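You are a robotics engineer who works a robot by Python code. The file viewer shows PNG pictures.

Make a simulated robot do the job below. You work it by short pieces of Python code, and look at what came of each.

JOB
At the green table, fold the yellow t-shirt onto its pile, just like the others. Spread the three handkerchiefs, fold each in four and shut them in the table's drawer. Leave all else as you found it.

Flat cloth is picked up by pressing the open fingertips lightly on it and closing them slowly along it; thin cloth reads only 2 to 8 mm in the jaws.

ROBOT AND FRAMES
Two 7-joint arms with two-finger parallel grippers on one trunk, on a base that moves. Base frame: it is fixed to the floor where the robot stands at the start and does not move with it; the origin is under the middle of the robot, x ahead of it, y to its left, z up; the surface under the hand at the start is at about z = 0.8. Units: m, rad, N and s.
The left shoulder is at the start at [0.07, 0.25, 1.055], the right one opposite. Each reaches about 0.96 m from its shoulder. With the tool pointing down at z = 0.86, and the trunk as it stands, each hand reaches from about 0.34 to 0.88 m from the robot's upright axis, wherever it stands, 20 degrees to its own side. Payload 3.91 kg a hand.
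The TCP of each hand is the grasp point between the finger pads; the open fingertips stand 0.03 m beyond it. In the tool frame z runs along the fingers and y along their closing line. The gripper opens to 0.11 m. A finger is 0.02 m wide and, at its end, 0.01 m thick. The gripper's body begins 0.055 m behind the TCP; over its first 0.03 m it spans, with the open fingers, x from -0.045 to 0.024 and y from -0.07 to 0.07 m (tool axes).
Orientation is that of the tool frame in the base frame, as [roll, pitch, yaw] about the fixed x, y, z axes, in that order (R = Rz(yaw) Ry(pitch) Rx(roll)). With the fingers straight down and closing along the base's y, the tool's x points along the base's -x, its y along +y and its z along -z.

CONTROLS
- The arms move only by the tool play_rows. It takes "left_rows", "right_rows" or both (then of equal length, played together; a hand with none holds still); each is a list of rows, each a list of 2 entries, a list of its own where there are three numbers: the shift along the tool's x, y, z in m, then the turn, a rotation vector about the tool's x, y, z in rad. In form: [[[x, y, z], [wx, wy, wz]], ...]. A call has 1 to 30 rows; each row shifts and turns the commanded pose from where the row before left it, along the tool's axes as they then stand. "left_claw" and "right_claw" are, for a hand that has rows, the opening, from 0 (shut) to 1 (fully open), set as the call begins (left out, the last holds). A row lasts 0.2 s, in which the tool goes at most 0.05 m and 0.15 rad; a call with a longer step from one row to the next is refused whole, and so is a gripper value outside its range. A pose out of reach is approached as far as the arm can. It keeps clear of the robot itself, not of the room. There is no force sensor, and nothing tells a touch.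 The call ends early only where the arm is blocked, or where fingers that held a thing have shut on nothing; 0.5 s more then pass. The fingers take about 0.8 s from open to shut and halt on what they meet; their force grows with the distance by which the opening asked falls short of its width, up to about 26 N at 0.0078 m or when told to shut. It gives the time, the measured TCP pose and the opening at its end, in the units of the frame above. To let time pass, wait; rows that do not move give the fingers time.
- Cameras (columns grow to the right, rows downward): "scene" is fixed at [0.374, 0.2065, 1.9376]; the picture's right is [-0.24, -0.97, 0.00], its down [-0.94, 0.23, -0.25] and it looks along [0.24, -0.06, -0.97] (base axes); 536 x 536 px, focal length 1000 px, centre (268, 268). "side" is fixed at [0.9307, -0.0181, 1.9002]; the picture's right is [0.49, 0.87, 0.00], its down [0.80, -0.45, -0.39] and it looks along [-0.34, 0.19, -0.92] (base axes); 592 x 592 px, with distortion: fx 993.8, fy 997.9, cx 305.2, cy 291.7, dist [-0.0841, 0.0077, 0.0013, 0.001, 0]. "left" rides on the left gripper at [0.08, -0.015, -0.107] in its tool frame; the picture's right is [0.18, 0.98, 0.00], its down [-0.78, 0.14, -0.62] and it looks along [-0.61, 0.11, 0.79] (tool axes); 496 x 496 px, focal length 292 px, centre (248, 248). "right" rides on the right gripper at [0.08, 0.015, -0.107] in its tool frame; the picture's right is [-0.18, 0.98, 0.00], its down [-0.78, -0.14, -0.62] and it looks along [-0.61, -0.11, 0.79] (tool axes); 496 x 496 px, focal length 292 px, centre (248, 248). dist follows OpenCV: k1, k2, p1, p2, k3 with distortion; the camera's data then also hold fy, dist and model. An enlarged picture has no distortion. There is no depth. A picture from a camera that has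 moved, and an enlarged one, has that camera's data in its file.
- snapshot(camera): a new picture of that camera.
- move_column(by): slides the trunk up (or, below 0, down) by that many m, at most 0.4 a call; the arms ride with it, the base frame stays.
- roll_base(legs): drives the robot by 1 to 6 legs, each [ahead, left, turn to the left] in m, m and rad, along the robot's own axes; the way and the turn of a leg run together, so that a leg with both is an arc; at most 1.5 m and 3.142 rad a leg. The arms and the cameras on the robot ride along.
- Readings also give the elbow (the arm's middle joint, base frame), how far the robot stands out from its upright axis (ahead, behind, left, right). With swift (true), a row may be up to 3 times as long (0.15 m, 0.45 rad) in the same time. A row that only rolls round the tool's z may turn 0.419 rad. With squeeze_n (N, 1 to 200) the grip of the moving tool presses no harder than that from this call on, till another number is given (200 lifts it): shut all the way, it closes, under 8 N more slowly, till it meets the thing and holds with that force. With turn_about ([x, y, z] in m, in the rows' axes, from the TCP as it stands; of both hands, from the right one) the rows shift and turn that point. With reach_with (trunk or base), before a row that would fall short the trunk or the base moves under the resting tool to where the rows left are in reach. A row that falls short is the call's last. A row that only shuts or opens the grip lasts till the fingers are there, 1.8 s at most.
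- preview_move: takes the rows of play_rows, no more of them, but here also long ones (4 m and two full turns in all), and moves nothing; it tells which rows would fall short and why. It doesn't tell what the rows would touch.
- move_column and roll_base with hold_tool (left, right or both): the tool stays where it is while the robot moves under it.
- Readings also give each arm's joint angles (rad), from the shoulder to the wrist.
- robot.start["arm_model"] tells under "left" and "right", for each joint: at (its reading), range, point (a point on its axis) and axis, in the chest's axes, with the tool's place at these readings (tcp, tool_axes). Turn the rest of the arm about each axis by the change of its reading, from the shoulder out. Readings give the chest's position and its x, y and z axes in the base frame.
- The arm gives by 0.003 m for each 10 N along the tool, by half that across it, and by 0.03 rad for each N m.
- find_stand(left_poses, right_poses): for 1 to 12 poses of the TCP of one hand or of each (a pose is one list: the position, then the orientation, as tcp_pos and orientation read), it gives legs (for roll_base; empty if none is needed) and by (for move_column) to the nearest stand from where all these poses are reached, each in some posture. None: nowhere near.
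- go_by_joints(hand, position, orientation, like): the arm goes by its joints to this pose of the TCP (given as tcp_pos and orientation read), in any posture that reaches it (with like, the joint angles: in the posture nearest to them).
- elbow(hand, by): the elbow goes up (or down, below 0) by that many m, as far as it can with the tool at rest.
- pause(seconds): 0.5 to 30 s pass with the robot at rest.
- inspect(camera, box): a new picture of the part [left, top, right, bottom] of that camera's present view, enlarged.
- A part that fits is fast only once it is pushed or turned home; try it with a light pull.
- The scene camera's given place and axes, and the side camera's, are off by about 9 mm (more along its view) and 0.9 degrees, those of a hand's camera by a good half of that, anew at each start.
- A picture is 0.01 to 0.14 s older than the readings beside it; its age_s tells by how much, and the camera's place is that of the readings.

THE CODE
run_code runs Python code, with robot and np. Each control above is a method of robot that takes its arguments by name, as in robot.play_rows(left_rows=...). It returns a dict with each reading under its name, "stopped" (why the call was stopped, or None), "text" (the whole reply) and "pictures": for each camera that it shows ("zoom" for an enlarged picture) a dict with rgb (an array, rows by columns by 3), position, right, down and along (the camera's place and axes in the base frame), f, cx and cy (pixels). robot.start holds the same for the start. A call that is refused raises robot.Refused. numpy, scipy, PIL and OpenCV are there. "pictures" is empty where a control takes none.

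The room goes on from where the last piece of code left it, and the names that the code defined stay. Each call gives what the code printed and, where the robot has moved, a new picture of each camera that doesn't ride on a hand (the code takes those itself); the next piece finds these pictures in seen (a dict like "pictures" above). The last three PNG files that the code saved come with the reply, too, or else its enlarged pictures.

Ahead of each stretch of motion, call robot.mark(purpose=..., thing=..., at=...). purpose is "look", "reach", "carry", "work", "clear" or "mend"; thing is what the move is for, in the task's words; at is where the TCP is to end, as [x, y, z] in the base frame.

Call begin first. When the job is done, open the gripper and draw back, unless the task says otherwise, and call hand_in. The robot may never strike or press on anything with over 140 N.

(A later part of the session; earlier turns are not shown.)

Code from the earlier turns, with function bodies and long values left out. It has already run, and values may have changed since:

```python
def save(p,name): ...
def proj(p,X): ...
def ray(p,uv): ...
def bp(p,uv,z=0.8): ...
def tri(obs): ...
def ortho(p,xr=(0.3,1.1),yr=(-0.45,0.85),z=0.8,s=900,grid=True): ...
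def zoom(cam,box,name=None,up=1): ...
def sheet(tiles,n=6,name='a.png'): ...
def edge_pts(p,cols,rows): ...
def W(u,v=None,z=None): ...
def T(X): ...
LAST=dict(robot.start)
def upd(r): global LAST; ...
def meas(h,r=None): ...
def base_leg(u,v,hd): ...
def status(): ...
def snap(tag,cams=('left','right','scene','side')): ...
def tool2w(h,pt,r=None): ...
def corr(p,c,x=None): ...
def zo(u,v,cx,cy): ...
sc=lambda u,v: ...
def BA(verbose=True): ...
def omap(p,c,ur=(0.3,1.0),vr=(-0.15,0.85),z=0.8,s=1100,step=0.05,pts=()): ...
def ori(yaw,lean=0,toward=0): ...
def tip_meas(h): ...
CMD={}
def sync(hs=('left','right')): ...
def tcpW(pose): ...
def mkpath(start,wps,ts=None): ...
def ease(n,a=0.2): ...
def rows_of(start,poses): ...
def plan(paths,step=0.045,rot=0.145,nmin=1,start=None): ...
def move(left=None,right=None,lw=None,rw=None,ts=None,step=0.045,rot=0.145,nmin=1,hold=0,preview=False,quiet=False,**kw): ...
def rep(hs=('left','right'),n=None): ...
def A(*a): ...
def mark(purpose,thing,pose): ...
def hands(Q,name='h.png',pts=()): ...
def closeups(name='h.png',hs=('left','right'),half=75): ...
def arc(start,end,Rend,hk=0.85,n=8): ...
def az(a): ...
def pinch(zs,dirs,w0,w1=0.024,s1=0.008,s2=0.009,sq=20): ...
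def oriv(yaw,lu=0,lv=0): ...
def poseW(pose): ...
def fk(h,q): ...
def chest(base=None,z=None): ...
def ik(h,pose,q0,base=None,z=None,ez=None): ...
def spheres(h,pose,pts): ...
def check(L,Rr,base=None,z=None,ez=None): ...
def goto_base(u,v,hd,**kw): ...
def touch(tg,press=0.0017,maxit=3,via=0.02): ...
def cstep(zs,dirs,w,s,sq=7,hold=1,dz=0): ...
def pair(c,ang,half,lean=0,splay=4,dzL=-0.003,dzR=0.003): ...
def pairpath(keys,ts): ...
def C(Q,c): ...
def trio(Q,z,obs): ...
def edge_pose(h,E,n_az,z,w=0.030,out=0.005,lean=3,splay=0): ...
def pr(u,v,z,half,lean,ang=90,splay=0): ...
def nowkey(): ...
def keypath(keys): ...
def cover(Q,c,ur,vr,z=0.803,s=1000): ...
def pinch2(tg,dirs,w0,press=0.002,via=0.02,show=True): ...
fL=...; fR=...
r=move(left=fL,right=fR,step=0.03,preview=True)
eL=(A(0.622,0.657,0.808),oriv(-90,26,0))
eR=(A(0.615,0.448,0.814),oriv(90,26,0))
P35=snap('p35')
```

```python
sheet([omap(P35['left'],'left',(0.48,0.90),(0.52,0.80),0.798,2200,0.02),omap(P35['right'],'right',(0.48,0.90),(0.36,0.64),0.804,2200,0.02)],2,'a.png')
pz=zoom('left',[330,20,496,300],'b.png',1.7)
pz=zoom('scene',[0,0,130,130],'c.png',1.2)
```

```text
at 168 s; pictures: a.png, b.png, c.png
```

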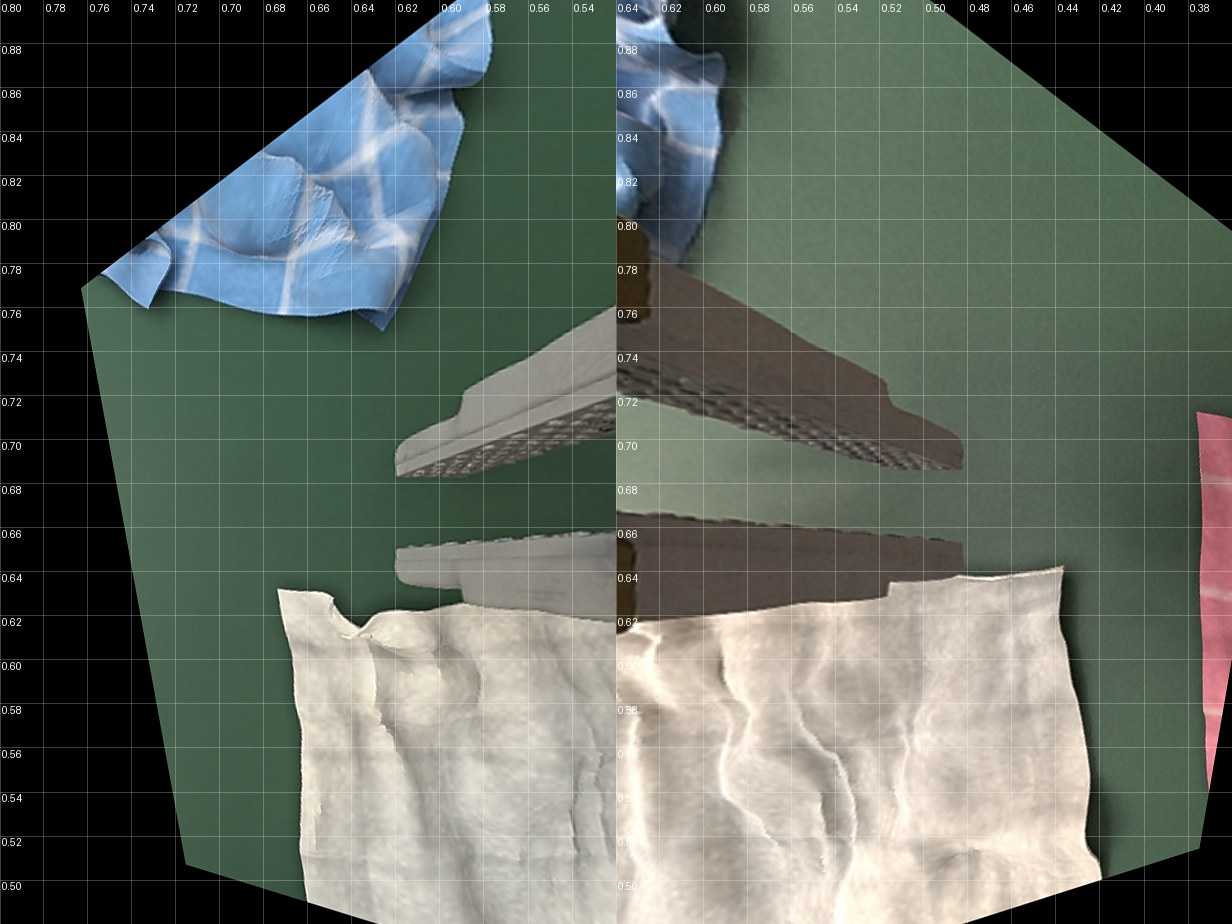

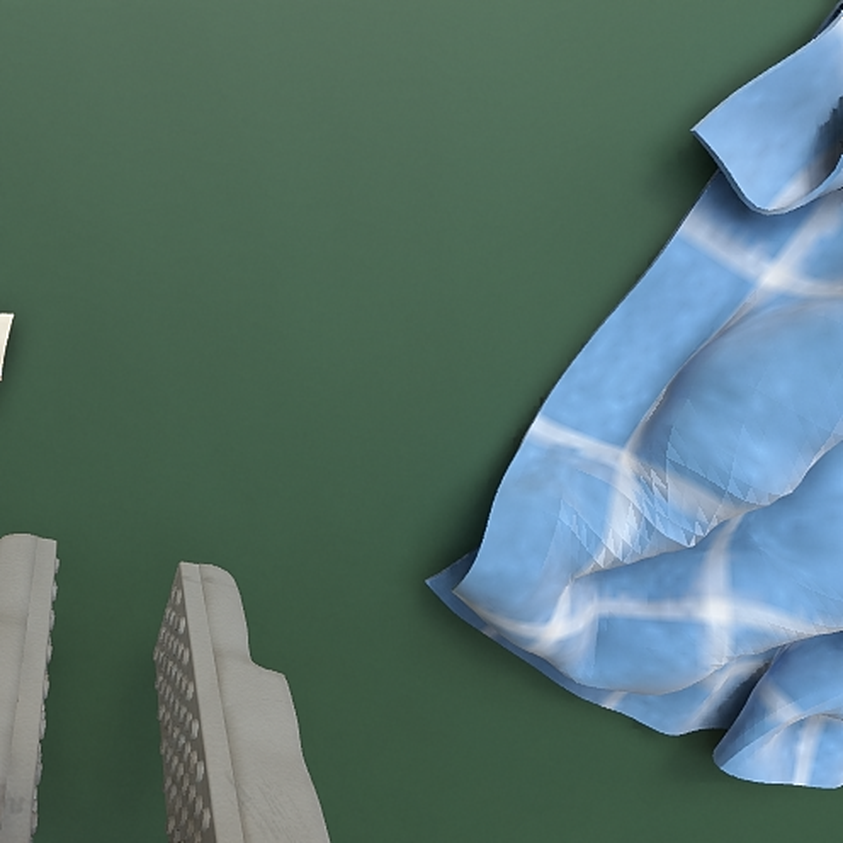

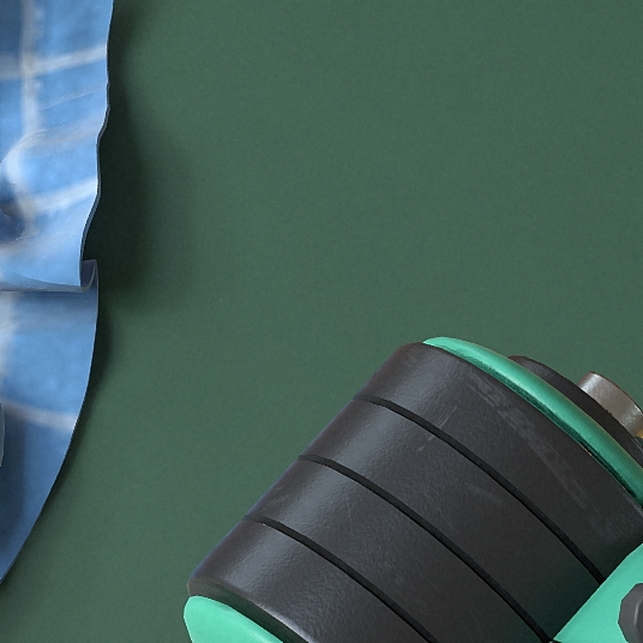

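```python
def smooth(thing,cL,cR,yaw=0,part=0.013,zl=0.7955,zr=0.8015):
    gL=(A(*cL,zl),oriv(-90+yaw)); gR=(A(*cR,zr),oriv(90+yaw)); e=az(90+yaw)
    mark('work',thing,gL)
    move(left=[(gL[0]+A(0,0,0.035),gL[1])],right=[(gR[0]+A(0,0,0.035),gR[1])],lw=0.11,rw=0.11,quiet=True,nmin=4,squeeze_n=200)
    zs=touch({'left':gL,'right':gR},press=0.0017)
    a=gL[0]+e*part; a[2]=zs['left']; b=gR[0]-e*part; b[2]=zs['right']
    move(left=[(a,None)],right=[(b,None)],step=0.005,hold=1)
smooth('white handkerchief',(0.535,0.649),(0.545,0.449),yaw=3,part=0.012)
P36=snap('p36',('scene','side'))
mark('clear','white handkerchief',(A(0.60,0.66,0.90),oriv(-90)))
move(left=[(CMD['left'][0]+A(0,0,0.03),None),(A(0.64,0.755,0.93),oriv(-90,-8,3))],right=[(CMD['right'][0]+A(0,0,0.03),None),(A(0.65,0.575,0.936),oriv(90,-8,-3))],step=0.035,lw=0.05,rw=0.05)
P37=snap('p37'); hands(P37)
sheet([omap(Q['side'],'side',(0.34,0.70),(0.36,0.72),0.803,1800,0.02) for Q in(P36,P37)],2,'a.png')
```

```text
touch {'left': (0.7975, 2.0), 'right': (0.8033, 1.8)}
left tip [0.5332 0.6605 0.7972] err mm [-1.2 -0.4  1.4] rot [-0.1  0.3  0.1] w 0.1098 q [ 1.78  0.45 -1.91  1.82  1.7  -1.28 -0.19]
right tip [0.5447 0.438  0.8032] err mm [-0.9  1.   1.6] rot [ 0.4 -0.4  0.1] w 0.1094 q [ 1.74  0.67 -1.86  1.88  1.64 -1.34 -0.45]
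rows 4 t 171.8 chest z 1.0533
left tip [0.6392 0.7545 0.9299] err mm [-0.8 -0.5 -0.1] rot [0.  0.2 0. ] w 0.0498 q [ 1.93  0.61 -1.82  1.63  1.77 -1.4  -0.59]
right tip [0.6492 0.5753 0.936 ] err mm [-0.8  0.3  0. ] rot [-0.   0.   0.1] w 0.0504 q [ 1.87  0.31 -1.74  1.45  1.75 -1.43 -0.46]
rows 10 t 174.9 chest z 1.0519
at 175 s; pictures: scene, side, h.png, a.png
```

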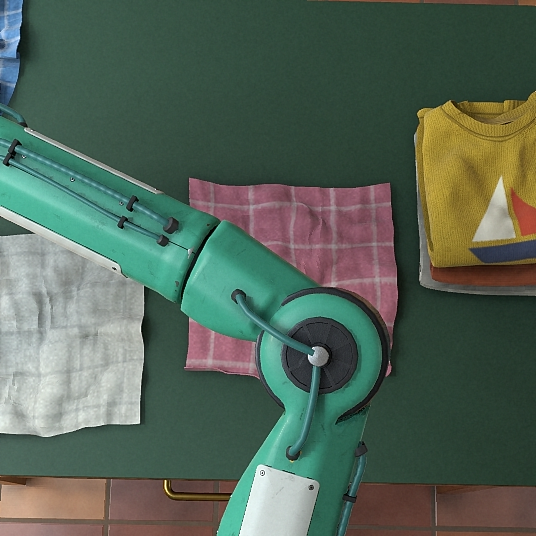

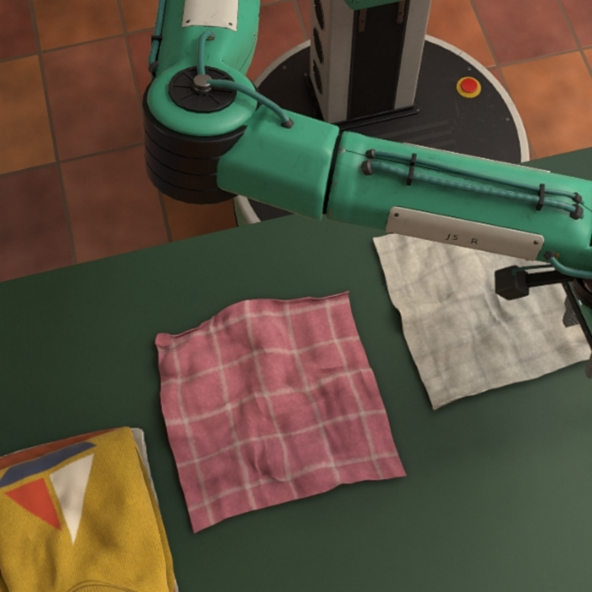

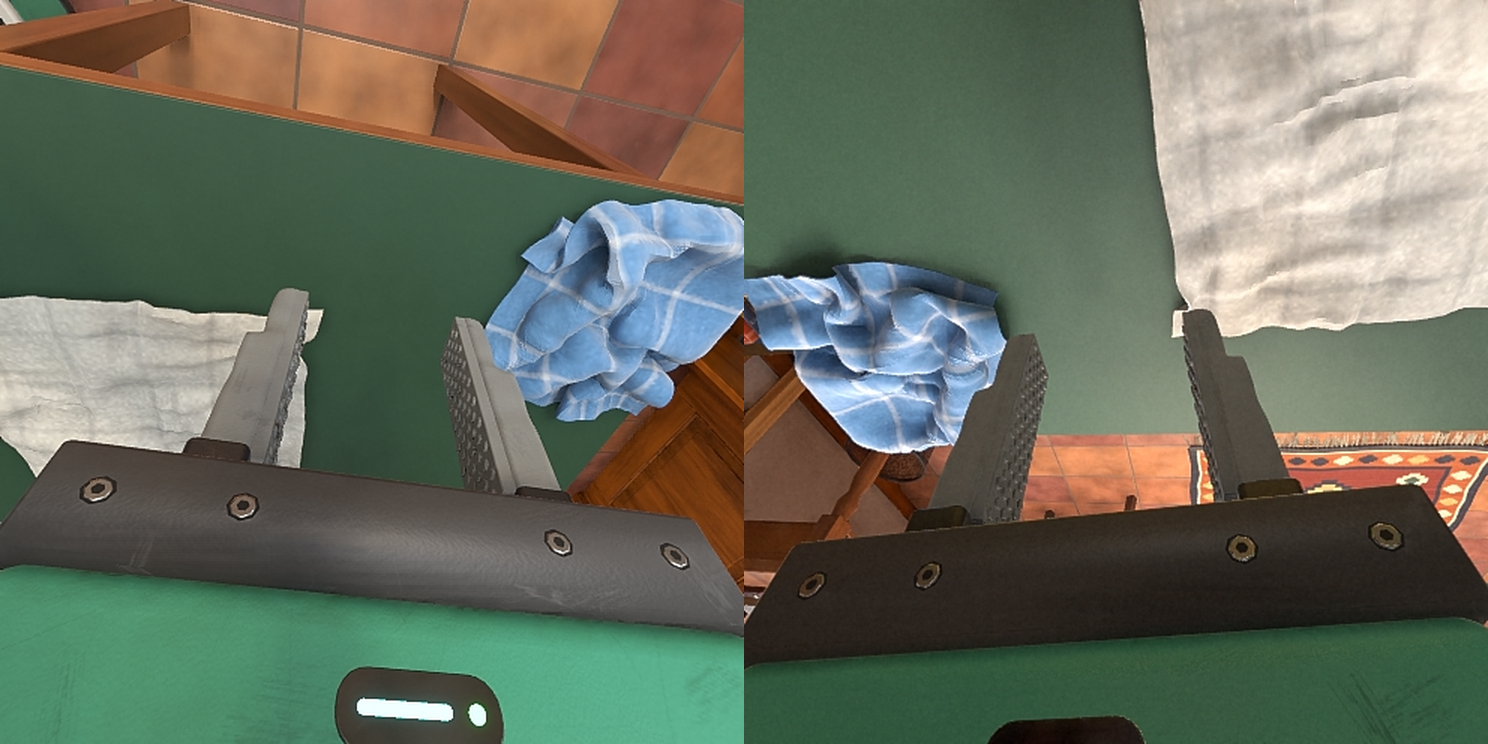

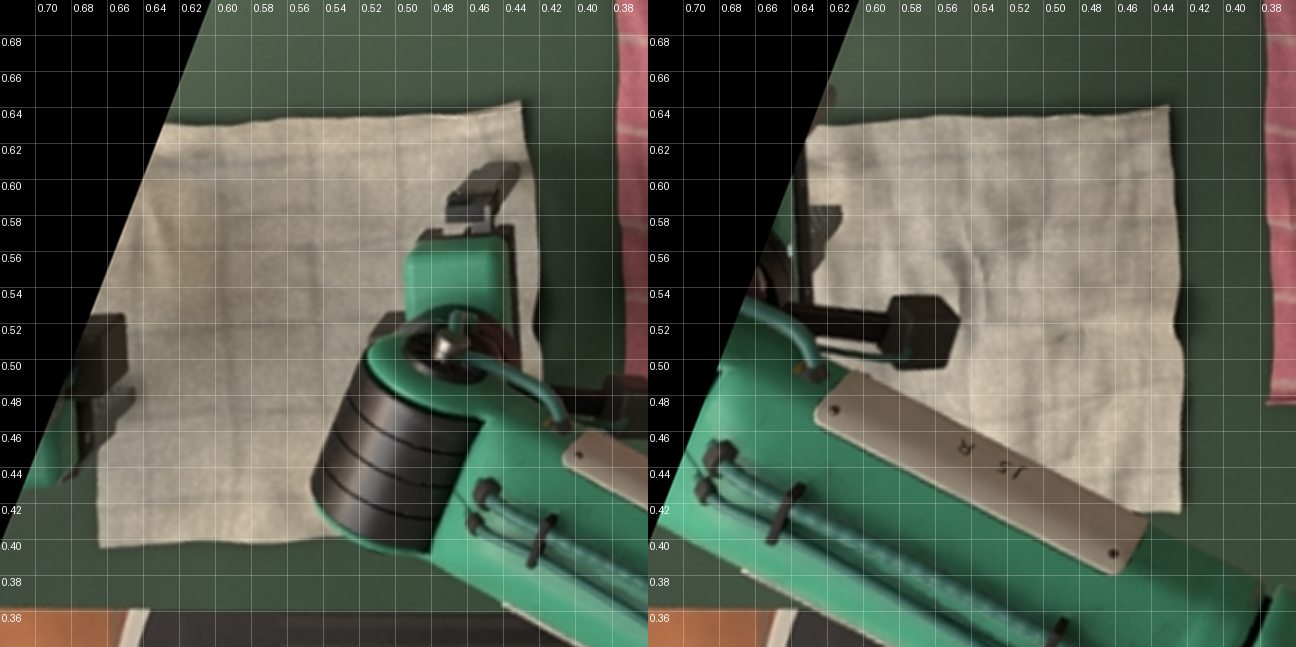

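```python
zl=zoom('left',[316,115,496,295],'a.png',2)
zr=zoom('right',[0,140,190,330],'b.png',2)
sheet([omap(P37['left'],'left',(0.72,0.97),(0.55,0.80),0.80,2800,0.02),omap(P37['right'],'right',(0.72,0.97),(0.55,0.80),0.806,2800,0.02)],2,'c.png')
```

```text
at 175 s; pictures: a.png, b.png, c.png
```

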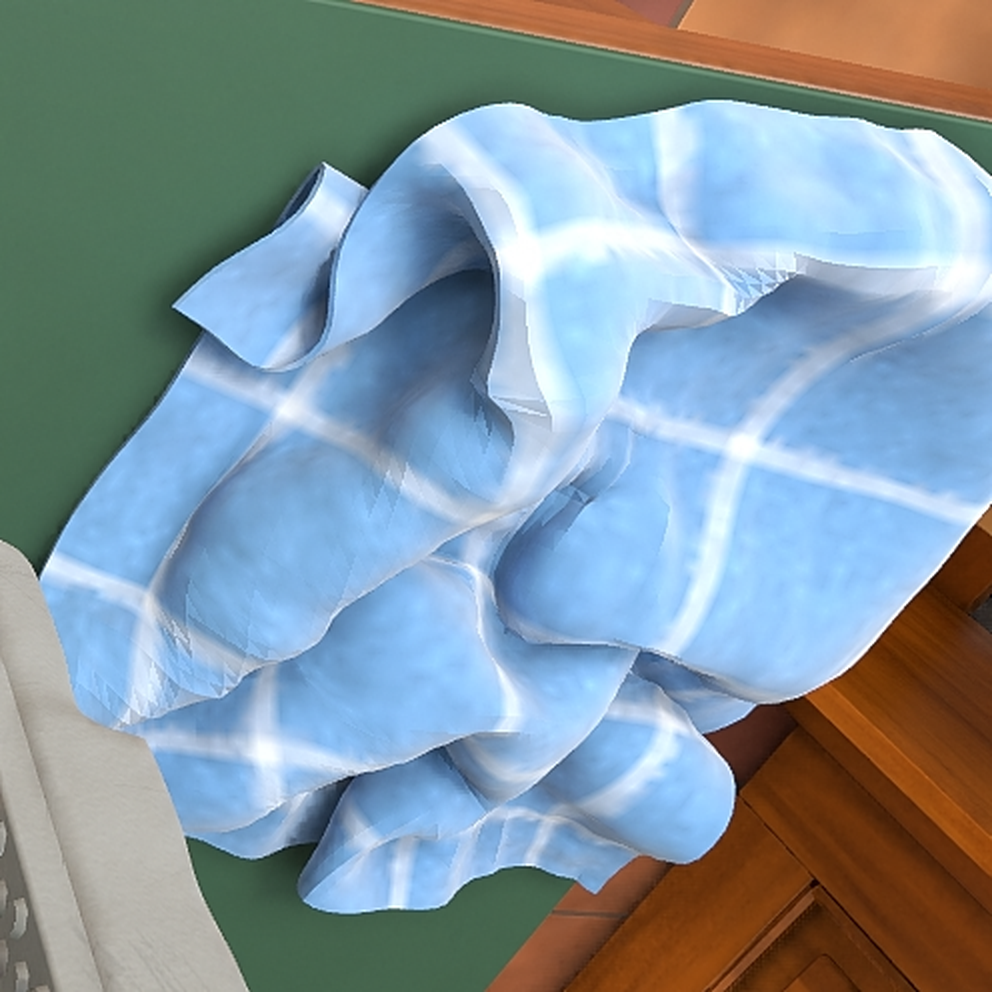

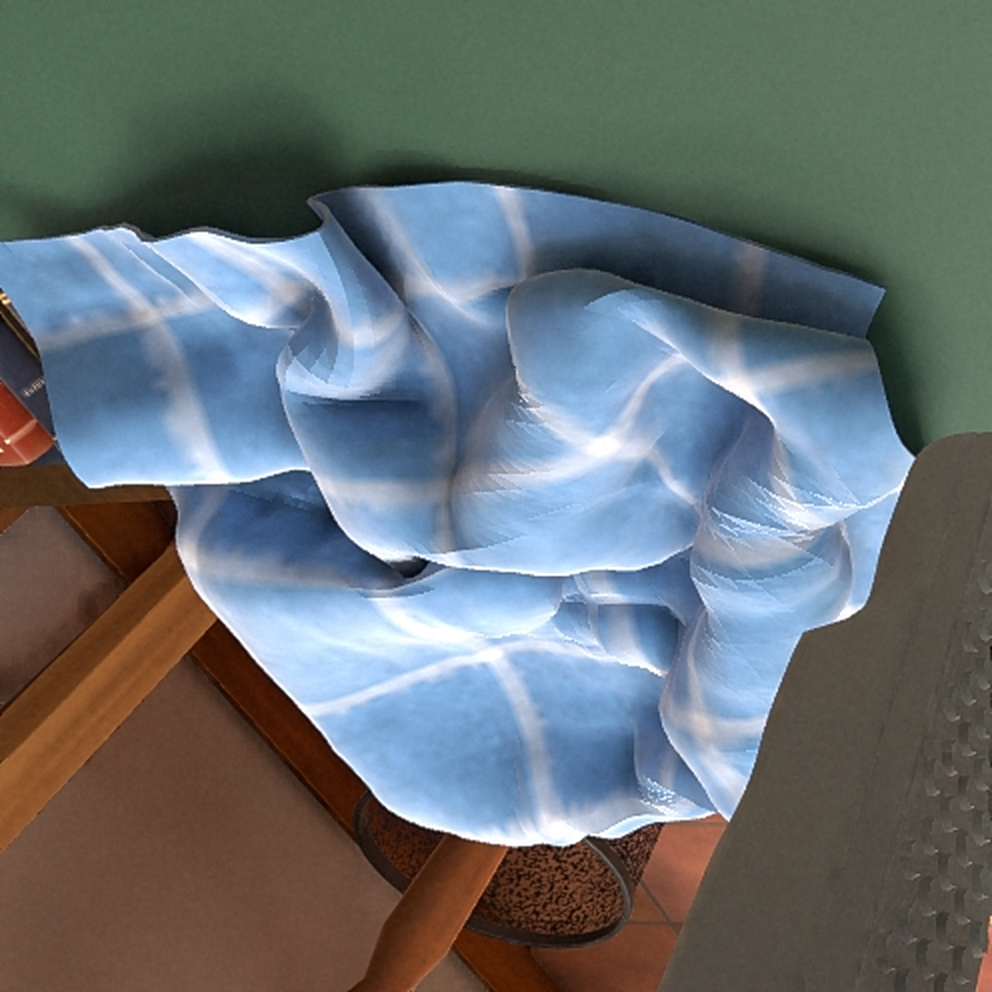

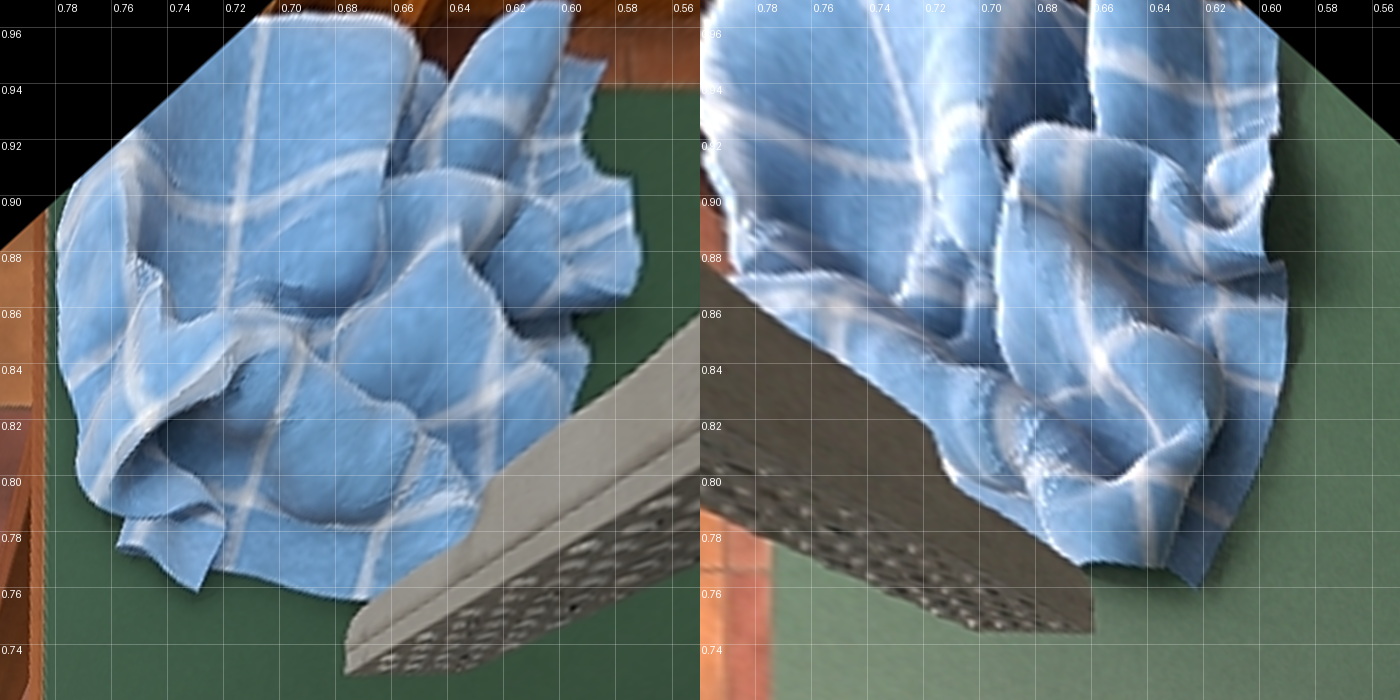

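```python
gL=edge_pose('left',(0.763,0.699),188,0.835,w=0.034,out=0.008,lean=0,splay=0.5)
mark('reach','blue handkerchief',gL)
goto_base(0.105,0.535,0)
move(left=[gL],right=[(A(0.765,0.535,0.885),oriv(90,0,-3))],lw=0.034,rw=0.036,step=0.035)
P38=snap('p38'); hands(P38)
sheet([omap(P38['left'],'left',(0.71,0.86),(0.61,0.78),0.798,4200,0.01),omap(P38['right'],'right',(0.71,0.86),(0.56,0.73),0.804,4200,0.01)],2,'a.png')
```

```text
left uvz [0.7473 0.6951 0.9598] x [ 0.01  1.   -0.05] z [ 0.14 -0.05 -0.99] w 0.0498 q [1.929, 0.616, -1.822, 1.632, 1.77, -1.395, -0.586] elb [0.49 1.   1.17]
right uvz [0.7568 0.5126 0.966 ] x [ 0.   -1.   -0.05] z [ 0.14  0.05 -0.99] w 0.0504 q [1.869, 0.314, -1.735, 1.452, 1.754, -1.426, -0.456] elb [0.54 0.18 1.16]
base [0.105 0.535] -0.4 chest z 1.0519 t 176.8 stopped None
left tip [0.7724 0.7003 0.835 ] err mm [0.5 0.1 0. ] rot [-0.2 -0.   0. ] w 0.0338 q [ 1.78  0.54 -1.88  1.47  1.78 -1.38 -0.54]
right tip [0.766  0.5345 0.885 ] err mm [ 1.  -0.5  0. ] rot [-0.1 -0.2  0.2] w 0.0363 q [ 1.77  0.23 -1.74  1.31  1.81 -1.46 -0.53]
rows 4 t 178.8 chest z 1.0525
at 179 s; pictures: scene, side, h.png, a.png
```

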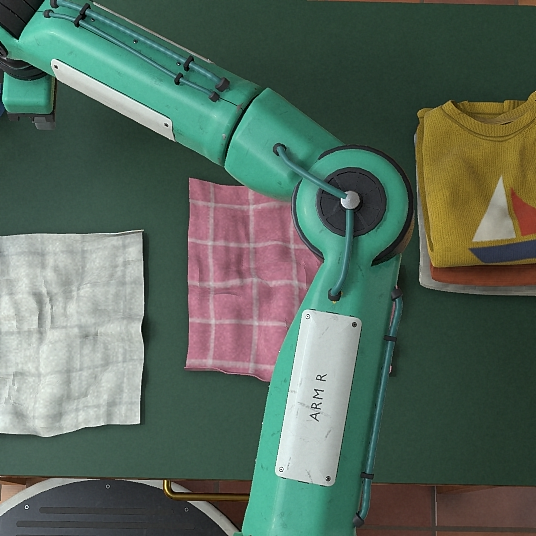

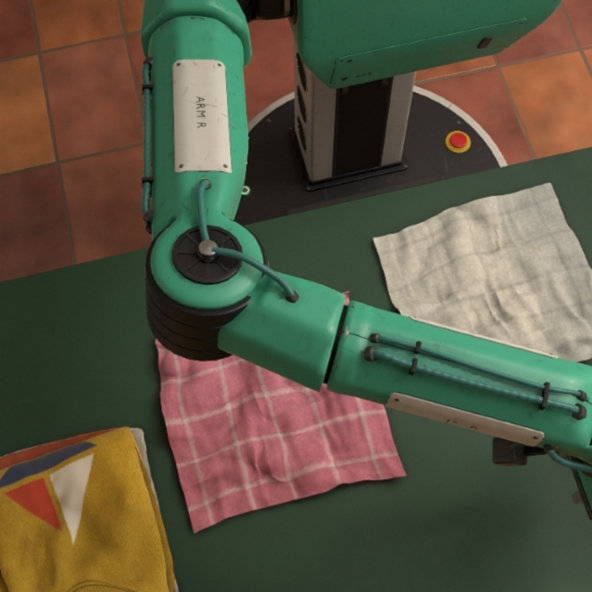

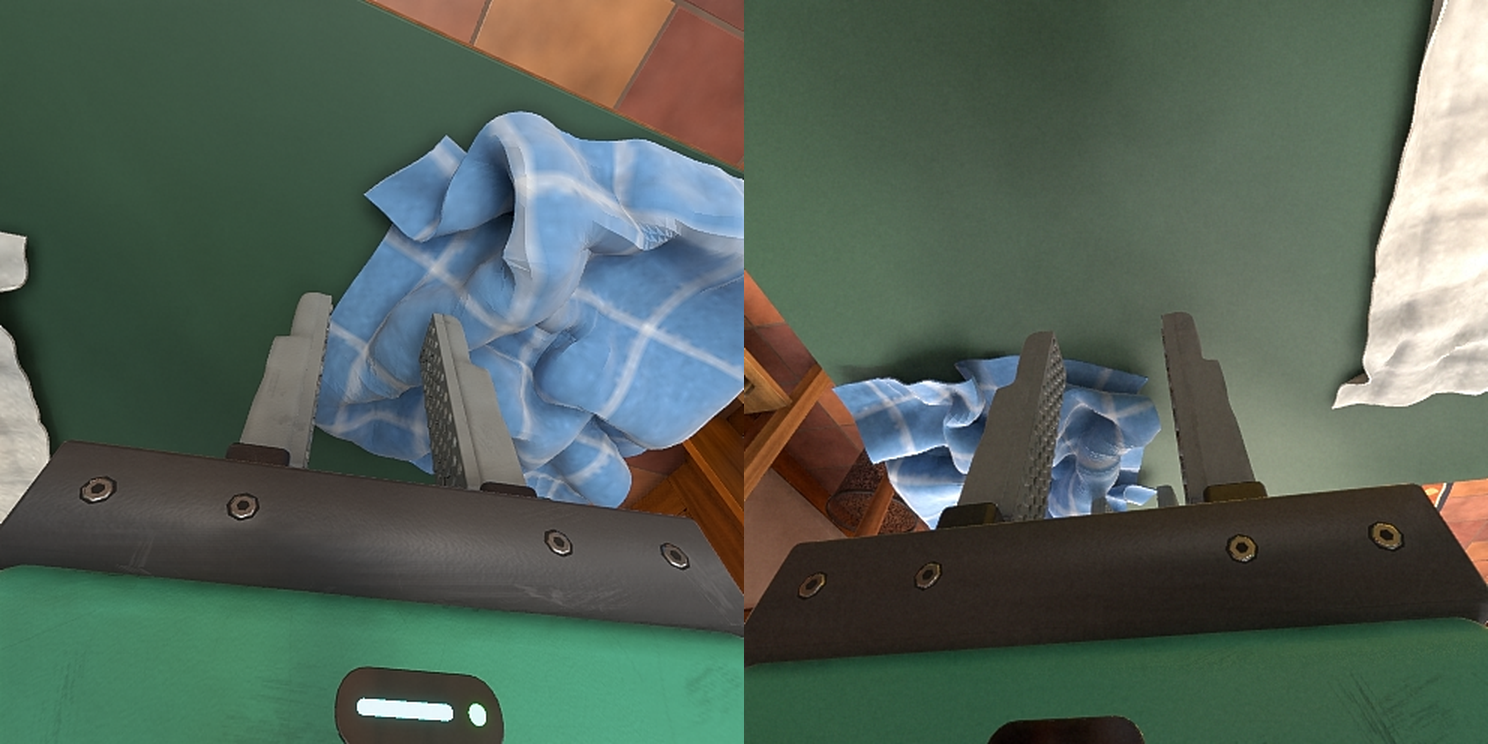

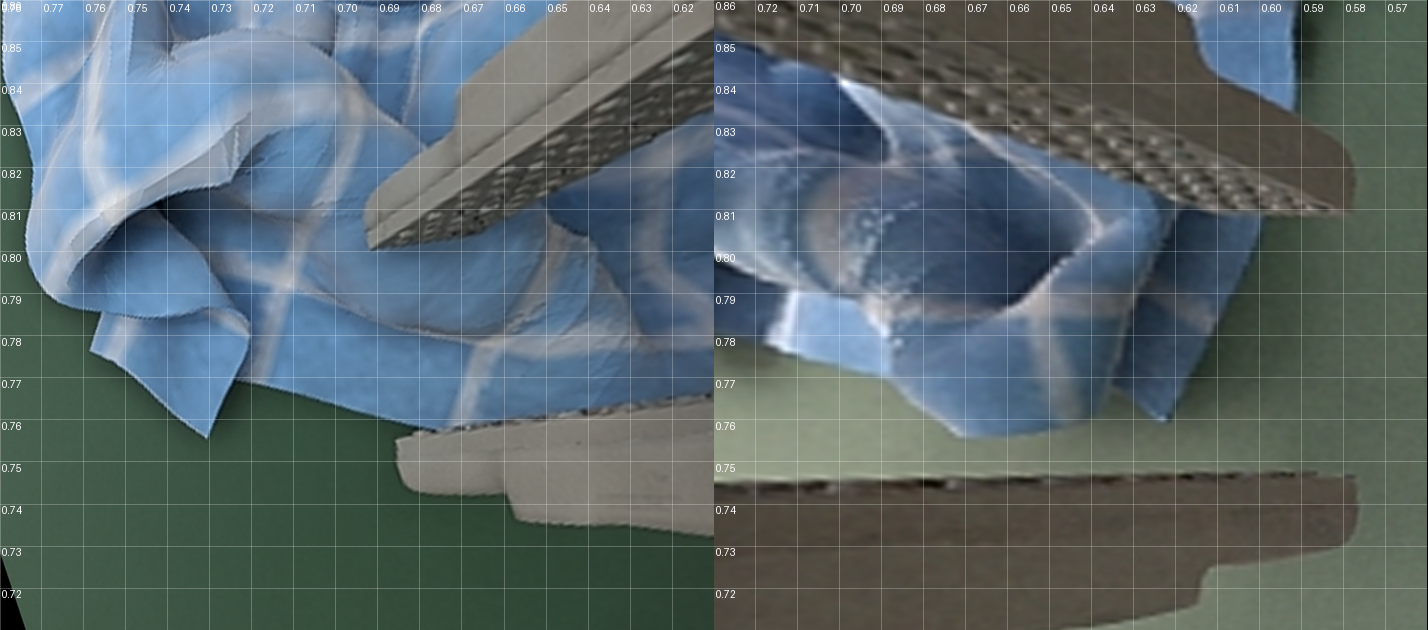

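```python
gL=(A(0.7625,0.739,0.7945),oriv(-100,0,0.5)); gR=(A(0.824,0.597,0.801),oriv(72,0,-1))
check([gL],[gR],ez=0.08)
mark('reach','blue handkerchief',gL)
move(left=[(gL[0]+A(0,0,0.045),gL[1])],right=[(A(0.80,0.575,0.865),oriv(78,0,-2)),(gR[0]+A(0,0,0.045),gR[1])],lw=0.032,rw=0.034,step=0.03,quiet=True)
zs=touch({'left':gL,'right':gR},press=0.002)
closeups(half=90); rep()
```

```text
[0.762 0.739 0.794] clr 0.044 11 11 err 0.000 0.000 [ 1.8  0.6 -2.1  1.5  1.8 -1.2 -0.9] [ 1.8 -0.2 -2.3  0.8  2.3 -1.2 -0.5]
touch {'left': (0.7973, 2.8), 'right': (0.8041, 3.1)}
left tip [0.7625 0.7392 0.7973] err mm [-0.   0.2  2.8] rot [-0.2 -0.2  0.2] w 0.0309 q [ 1.73  0.62 -1.89  1.52  1.71 -1.34 -0.88]
right tip [0.8245 0.5971 0.8041] err mm [0.5 0.1 3.1] rot [ 0.1 -0.   0. ] w 0.0336 q [ 1.63 -0.04 -1.79  0.86  1.77 -1.42 -0.38]
rows None t 182.1 chest z 1.0523
at 182 s; pictures: scene, side, h.png
```

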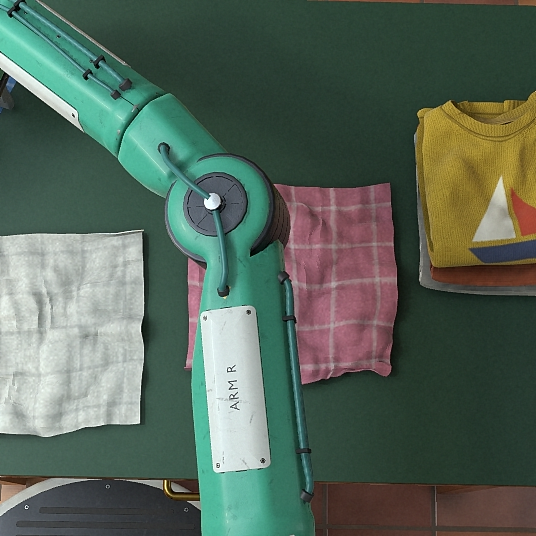

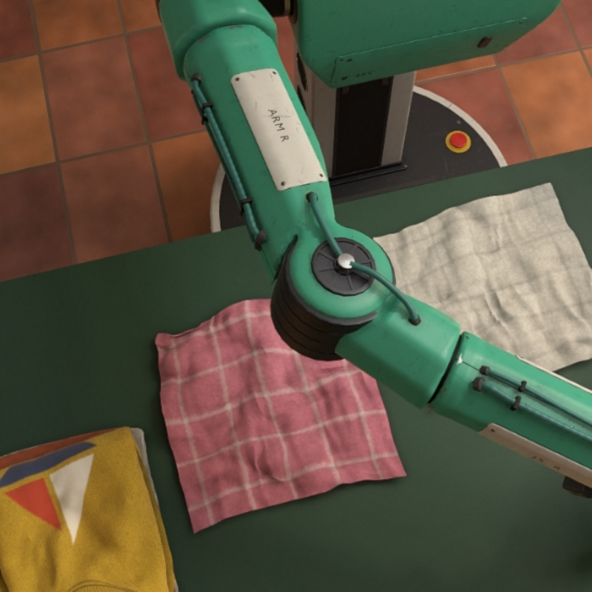

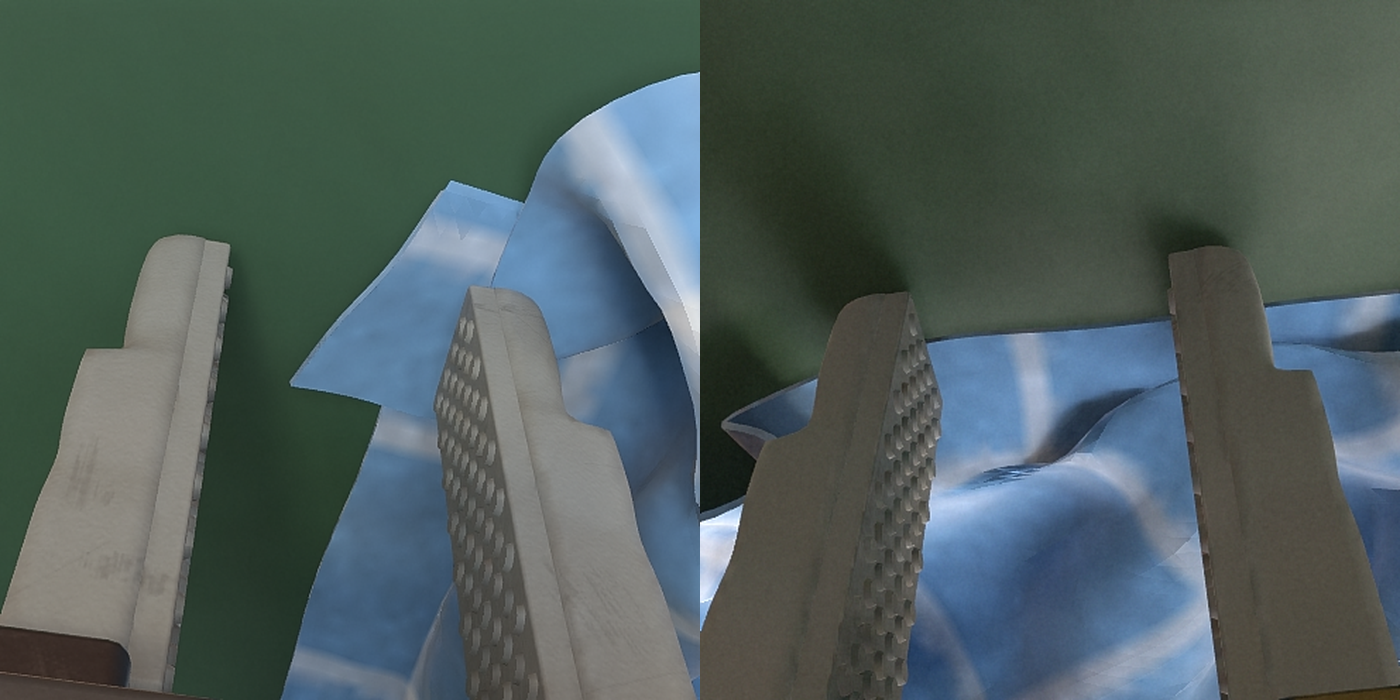

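```python
zl={'left':zs['left']}
cstep(zl,{'left':az(-10)},0.015,0.0055)
cstep(zl,{'left':az(-10)},0.0,0.0055,sq=20,hold=3,dz=0.0003)
closeups('a.png',hs=('left',),half=90)
if LAST['left_grip_width']>0.0012:
    eL=(A(0.748,0.76,0.815),oriv(-40,0,0)); eR=(A(0.79,0.535,zs['right']+0.0003),oriv(80,0,-1))
    mark('work','blue handkerchief',eL)
    move(left=[(A(0.765,0.742,0.822),oriv(-85,0,0)),eL],right=[(A(0.817,0.585,zs['right']+0.0003),oriv(74,0,-1)),eR],ts=[0,.25,1],step=0.012)
    P39=snap('p39'); hands(P39)
    sheet([omap(P39['left'],'left',(0.68,0.93),(0.52,0.80),0.798,2600,0.02),omap(P39['right'],'right',(0.68,0.93),(0.48,0.76),0.804,2600,0.02)],2,'b.png')
```

```text
w {'left': 0.0189} dz {'left': 2.0}
w {'left': 0.0019} dz {'left': 2.8}
left tip [0.7473 0.7598 0.8153] err mm [-0.7 -0.2  0.3] rot [-0.2 -0.2  0.2] w 0.0019 q [ 1.8   0.68 -1.95  1.59  1.74 -1.33  0.17]
right tip [0.7905 0.5346 0.804 ] err mm [ 0.5 -0.4  1.6] rot [ 0.2 -0.2  0.2] w 0.0334 q [ 1.66  0.17 -1.81  1.19  1.74 -1.38 -0.41]
rows 12 t 187.1 chest z 1.0525
at 187 s; pictures: scene, side, a.png, h.png, b.png
```

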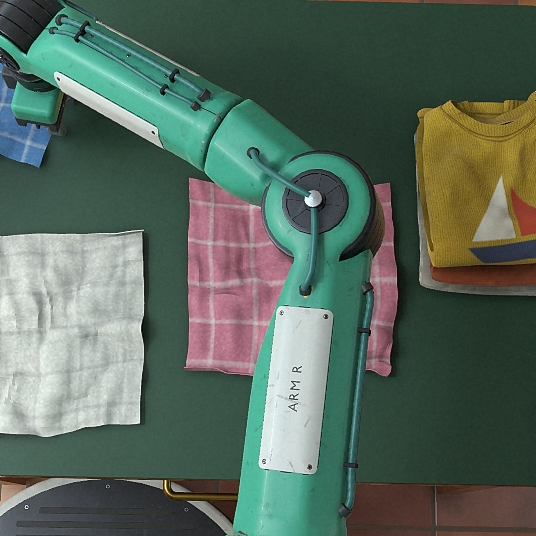

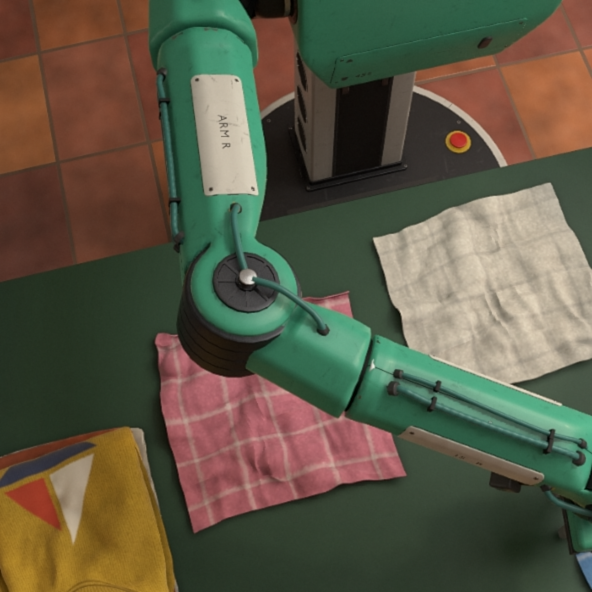

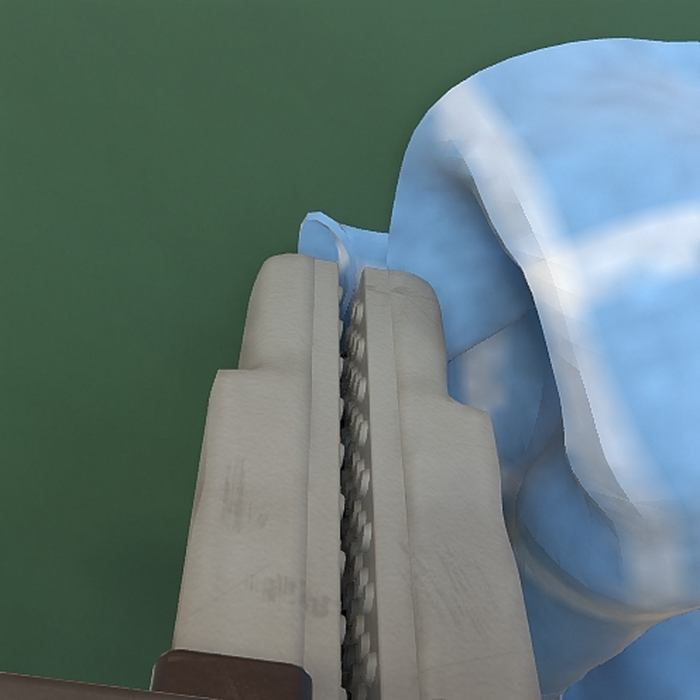

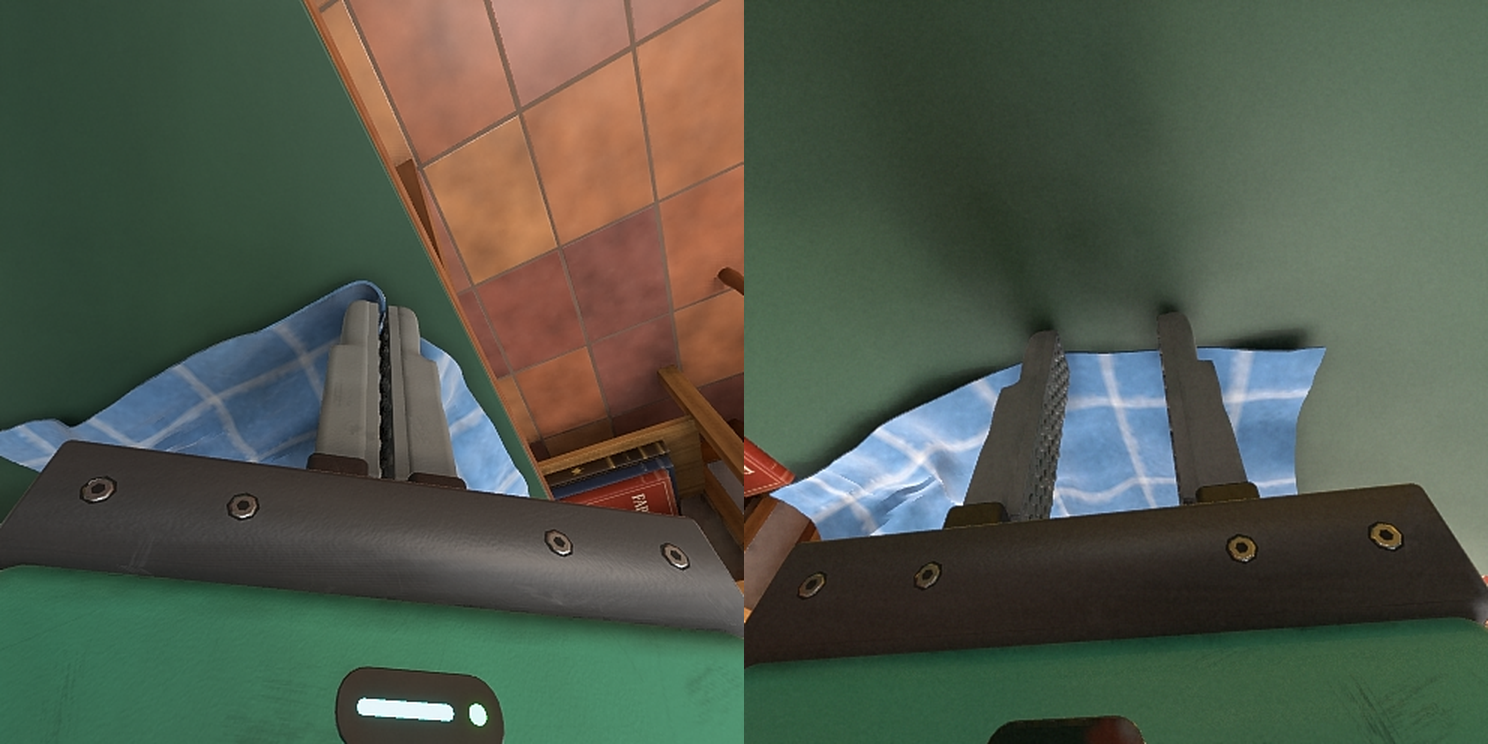

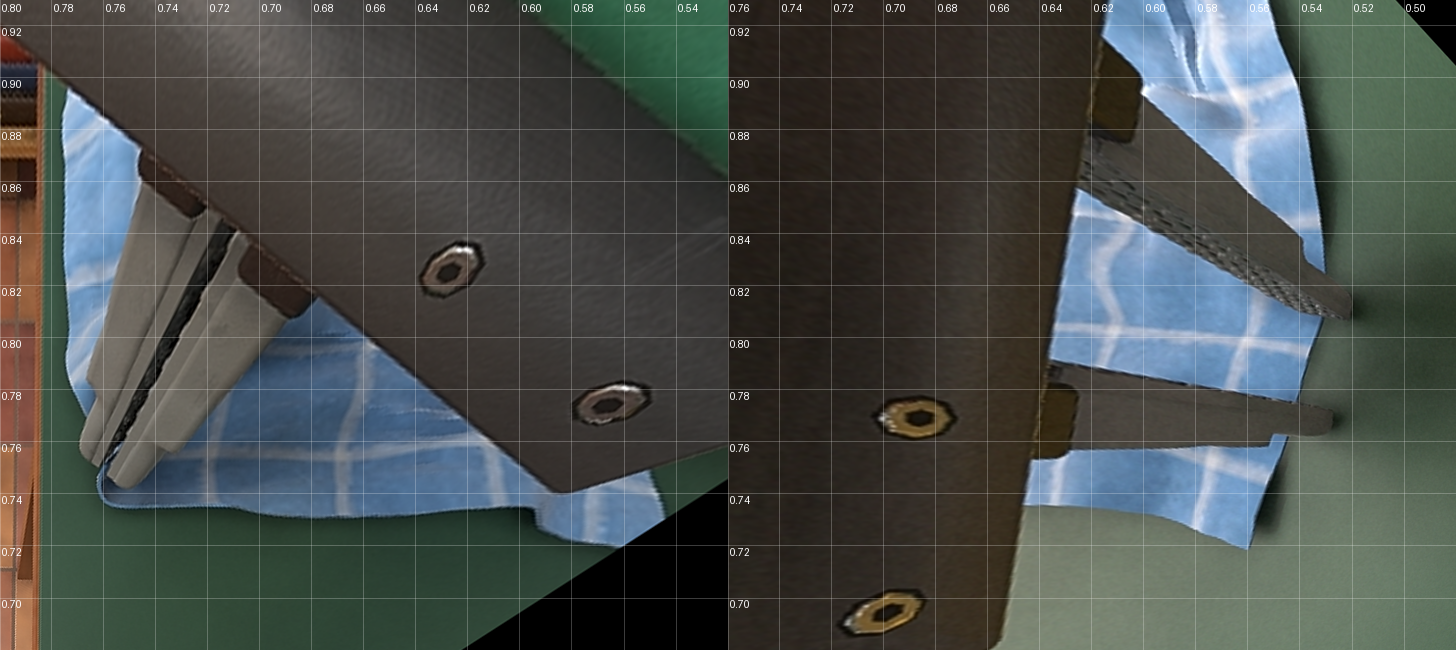

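```python
import inspect as _insp
status()
P40=snap('p40',('scene','side','left','right'))
print(P40.keys())
```

```text
left uvz [0.7472 0.7599 0.8453] x [-0.77  0.64 -0.  ] z [ 0. -0. -1.] w 0.0019 q [1.803, 0.677, -1.948, 1.588, 1.745, -1.332, 0.168] elb [0.49 1.02 1.12]
right uvz [0.7904 0.534  0.834 ] x [-0.17 -0.99 -0.02] z [ 0.    0.02 -1.  ] w 0.0334 q [1.665, 0.173, -1.806, 1.192, 1.745, -1.381, -0.41] elb [0.57 0.23 1.09]
base [0.105 0.535] -0.4 chest z 1.0525 t 187.1 stopped None
dict_keys(['scene', 'side', 'left', 'right'])
at 187 s; pictures: none, as the robot has not moved
```

```python
from PIL import Image
hands(P40,'h.png')
Image.fromarray(P40['scene']['rgb']).save('sc.png'); Image.fromarray(P40['side']['rgb']).save('si.png')
```

```text
at 187 s; pictures: h.png, sc.png, si.png
```

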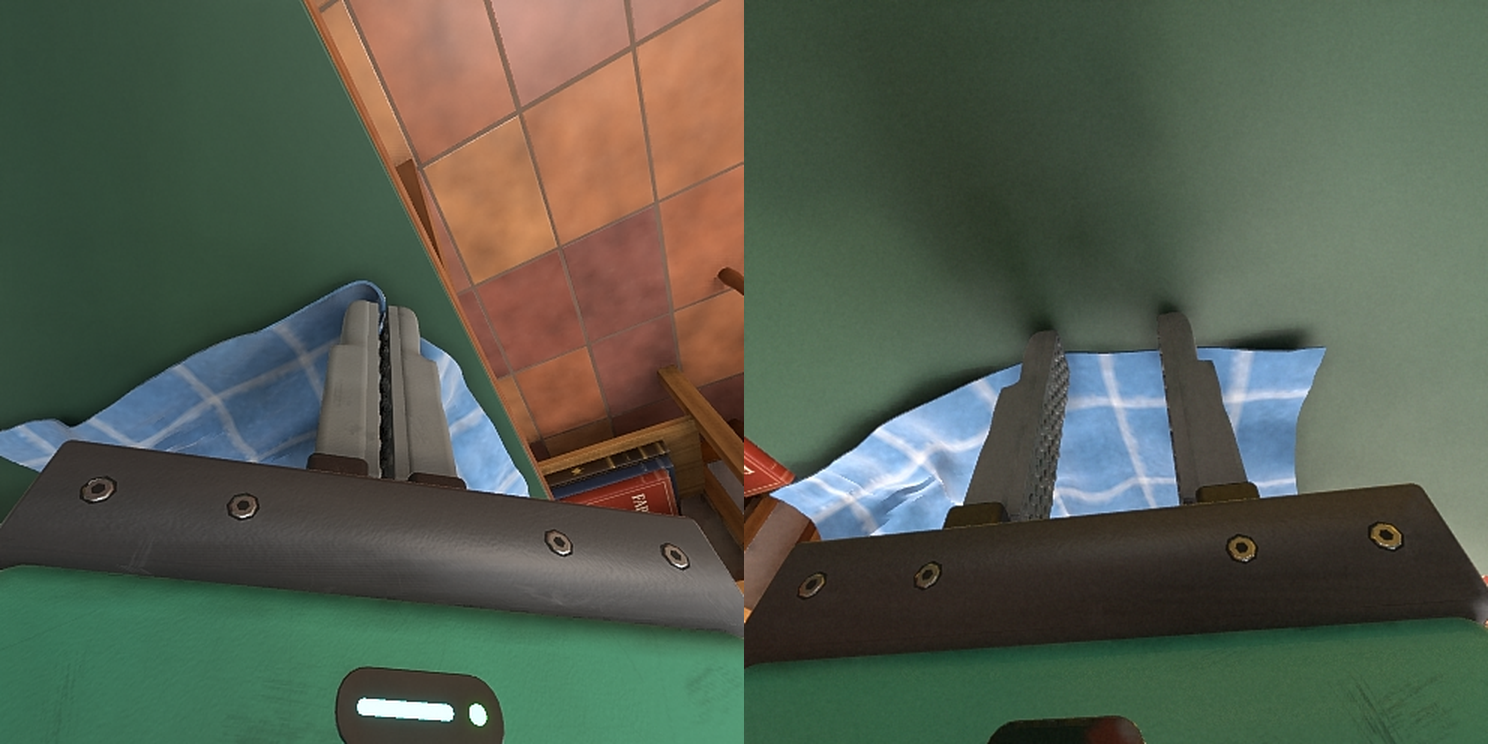

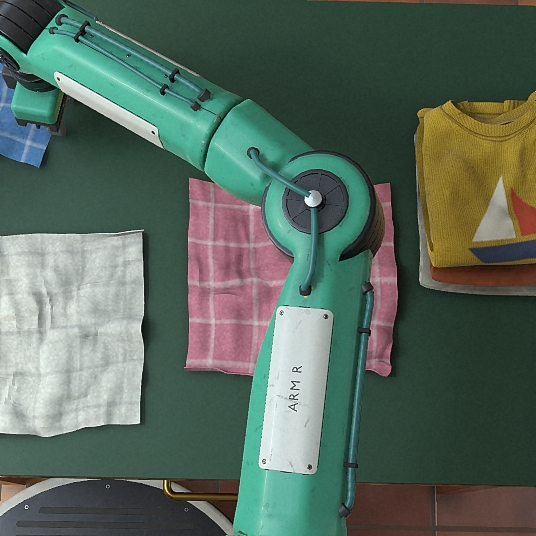

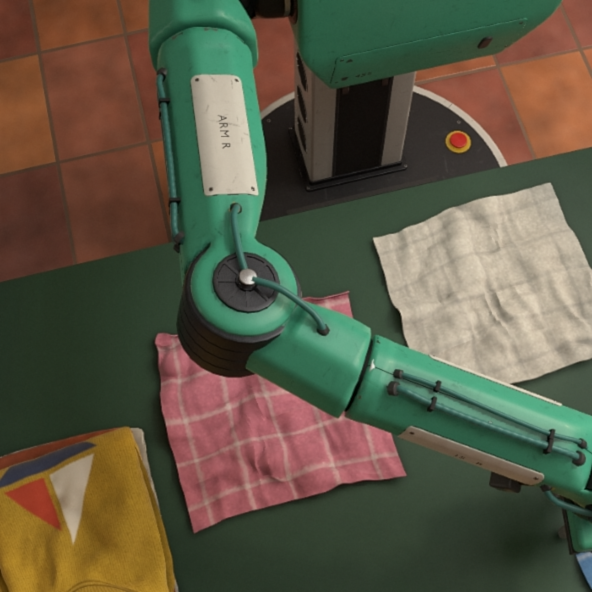

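```python
a=omap(P40['right'],'right',ur=(0.66,0.96),vr=(0.48,0.82),z=0.801,s=2200,step=0.02)
b=omap(P40['left'],'left',ur=(0.66,0.96),vr=(0.48,0.82),z=0.801,s=2200,step=0.02)
sheet([b,a],2,'a.png')
c=omap(P40['scene'],'scene',ur=(0.66,0.96),vr=(0.48,0.82),z=0.801,s=2200,step=0.02); c.save('b.png')
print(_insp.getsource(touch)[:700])
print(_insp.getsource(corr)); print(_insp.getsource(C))
```

```text
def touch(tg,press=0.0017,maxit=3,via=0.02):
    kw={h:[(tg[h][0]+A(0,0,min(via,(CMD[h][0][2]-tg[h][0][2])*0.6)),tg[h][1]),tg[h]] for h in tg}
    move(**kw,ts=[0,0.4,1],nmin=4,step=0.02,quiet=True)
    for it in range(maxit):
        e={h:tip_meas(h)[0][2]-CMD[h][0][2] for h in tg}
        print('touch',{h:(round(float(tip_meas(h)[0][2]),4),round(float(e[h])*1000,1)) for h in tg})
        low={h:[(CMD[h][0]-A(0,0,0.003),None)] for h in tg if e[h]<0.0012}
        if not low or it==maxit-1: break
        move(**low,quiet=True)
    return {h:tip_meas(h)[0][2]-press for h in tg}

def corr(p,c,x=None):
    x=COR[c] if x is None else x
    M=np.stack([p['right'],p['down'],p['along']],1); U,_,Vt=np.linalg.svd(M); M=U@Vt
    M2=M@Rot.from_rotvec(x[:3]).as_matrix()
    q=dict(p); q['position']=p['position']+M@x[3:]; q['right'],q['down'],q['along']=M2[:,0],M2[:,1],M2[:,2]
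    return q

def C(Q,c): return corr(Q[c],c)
at 187 s; pictures: a.png, b.png
```

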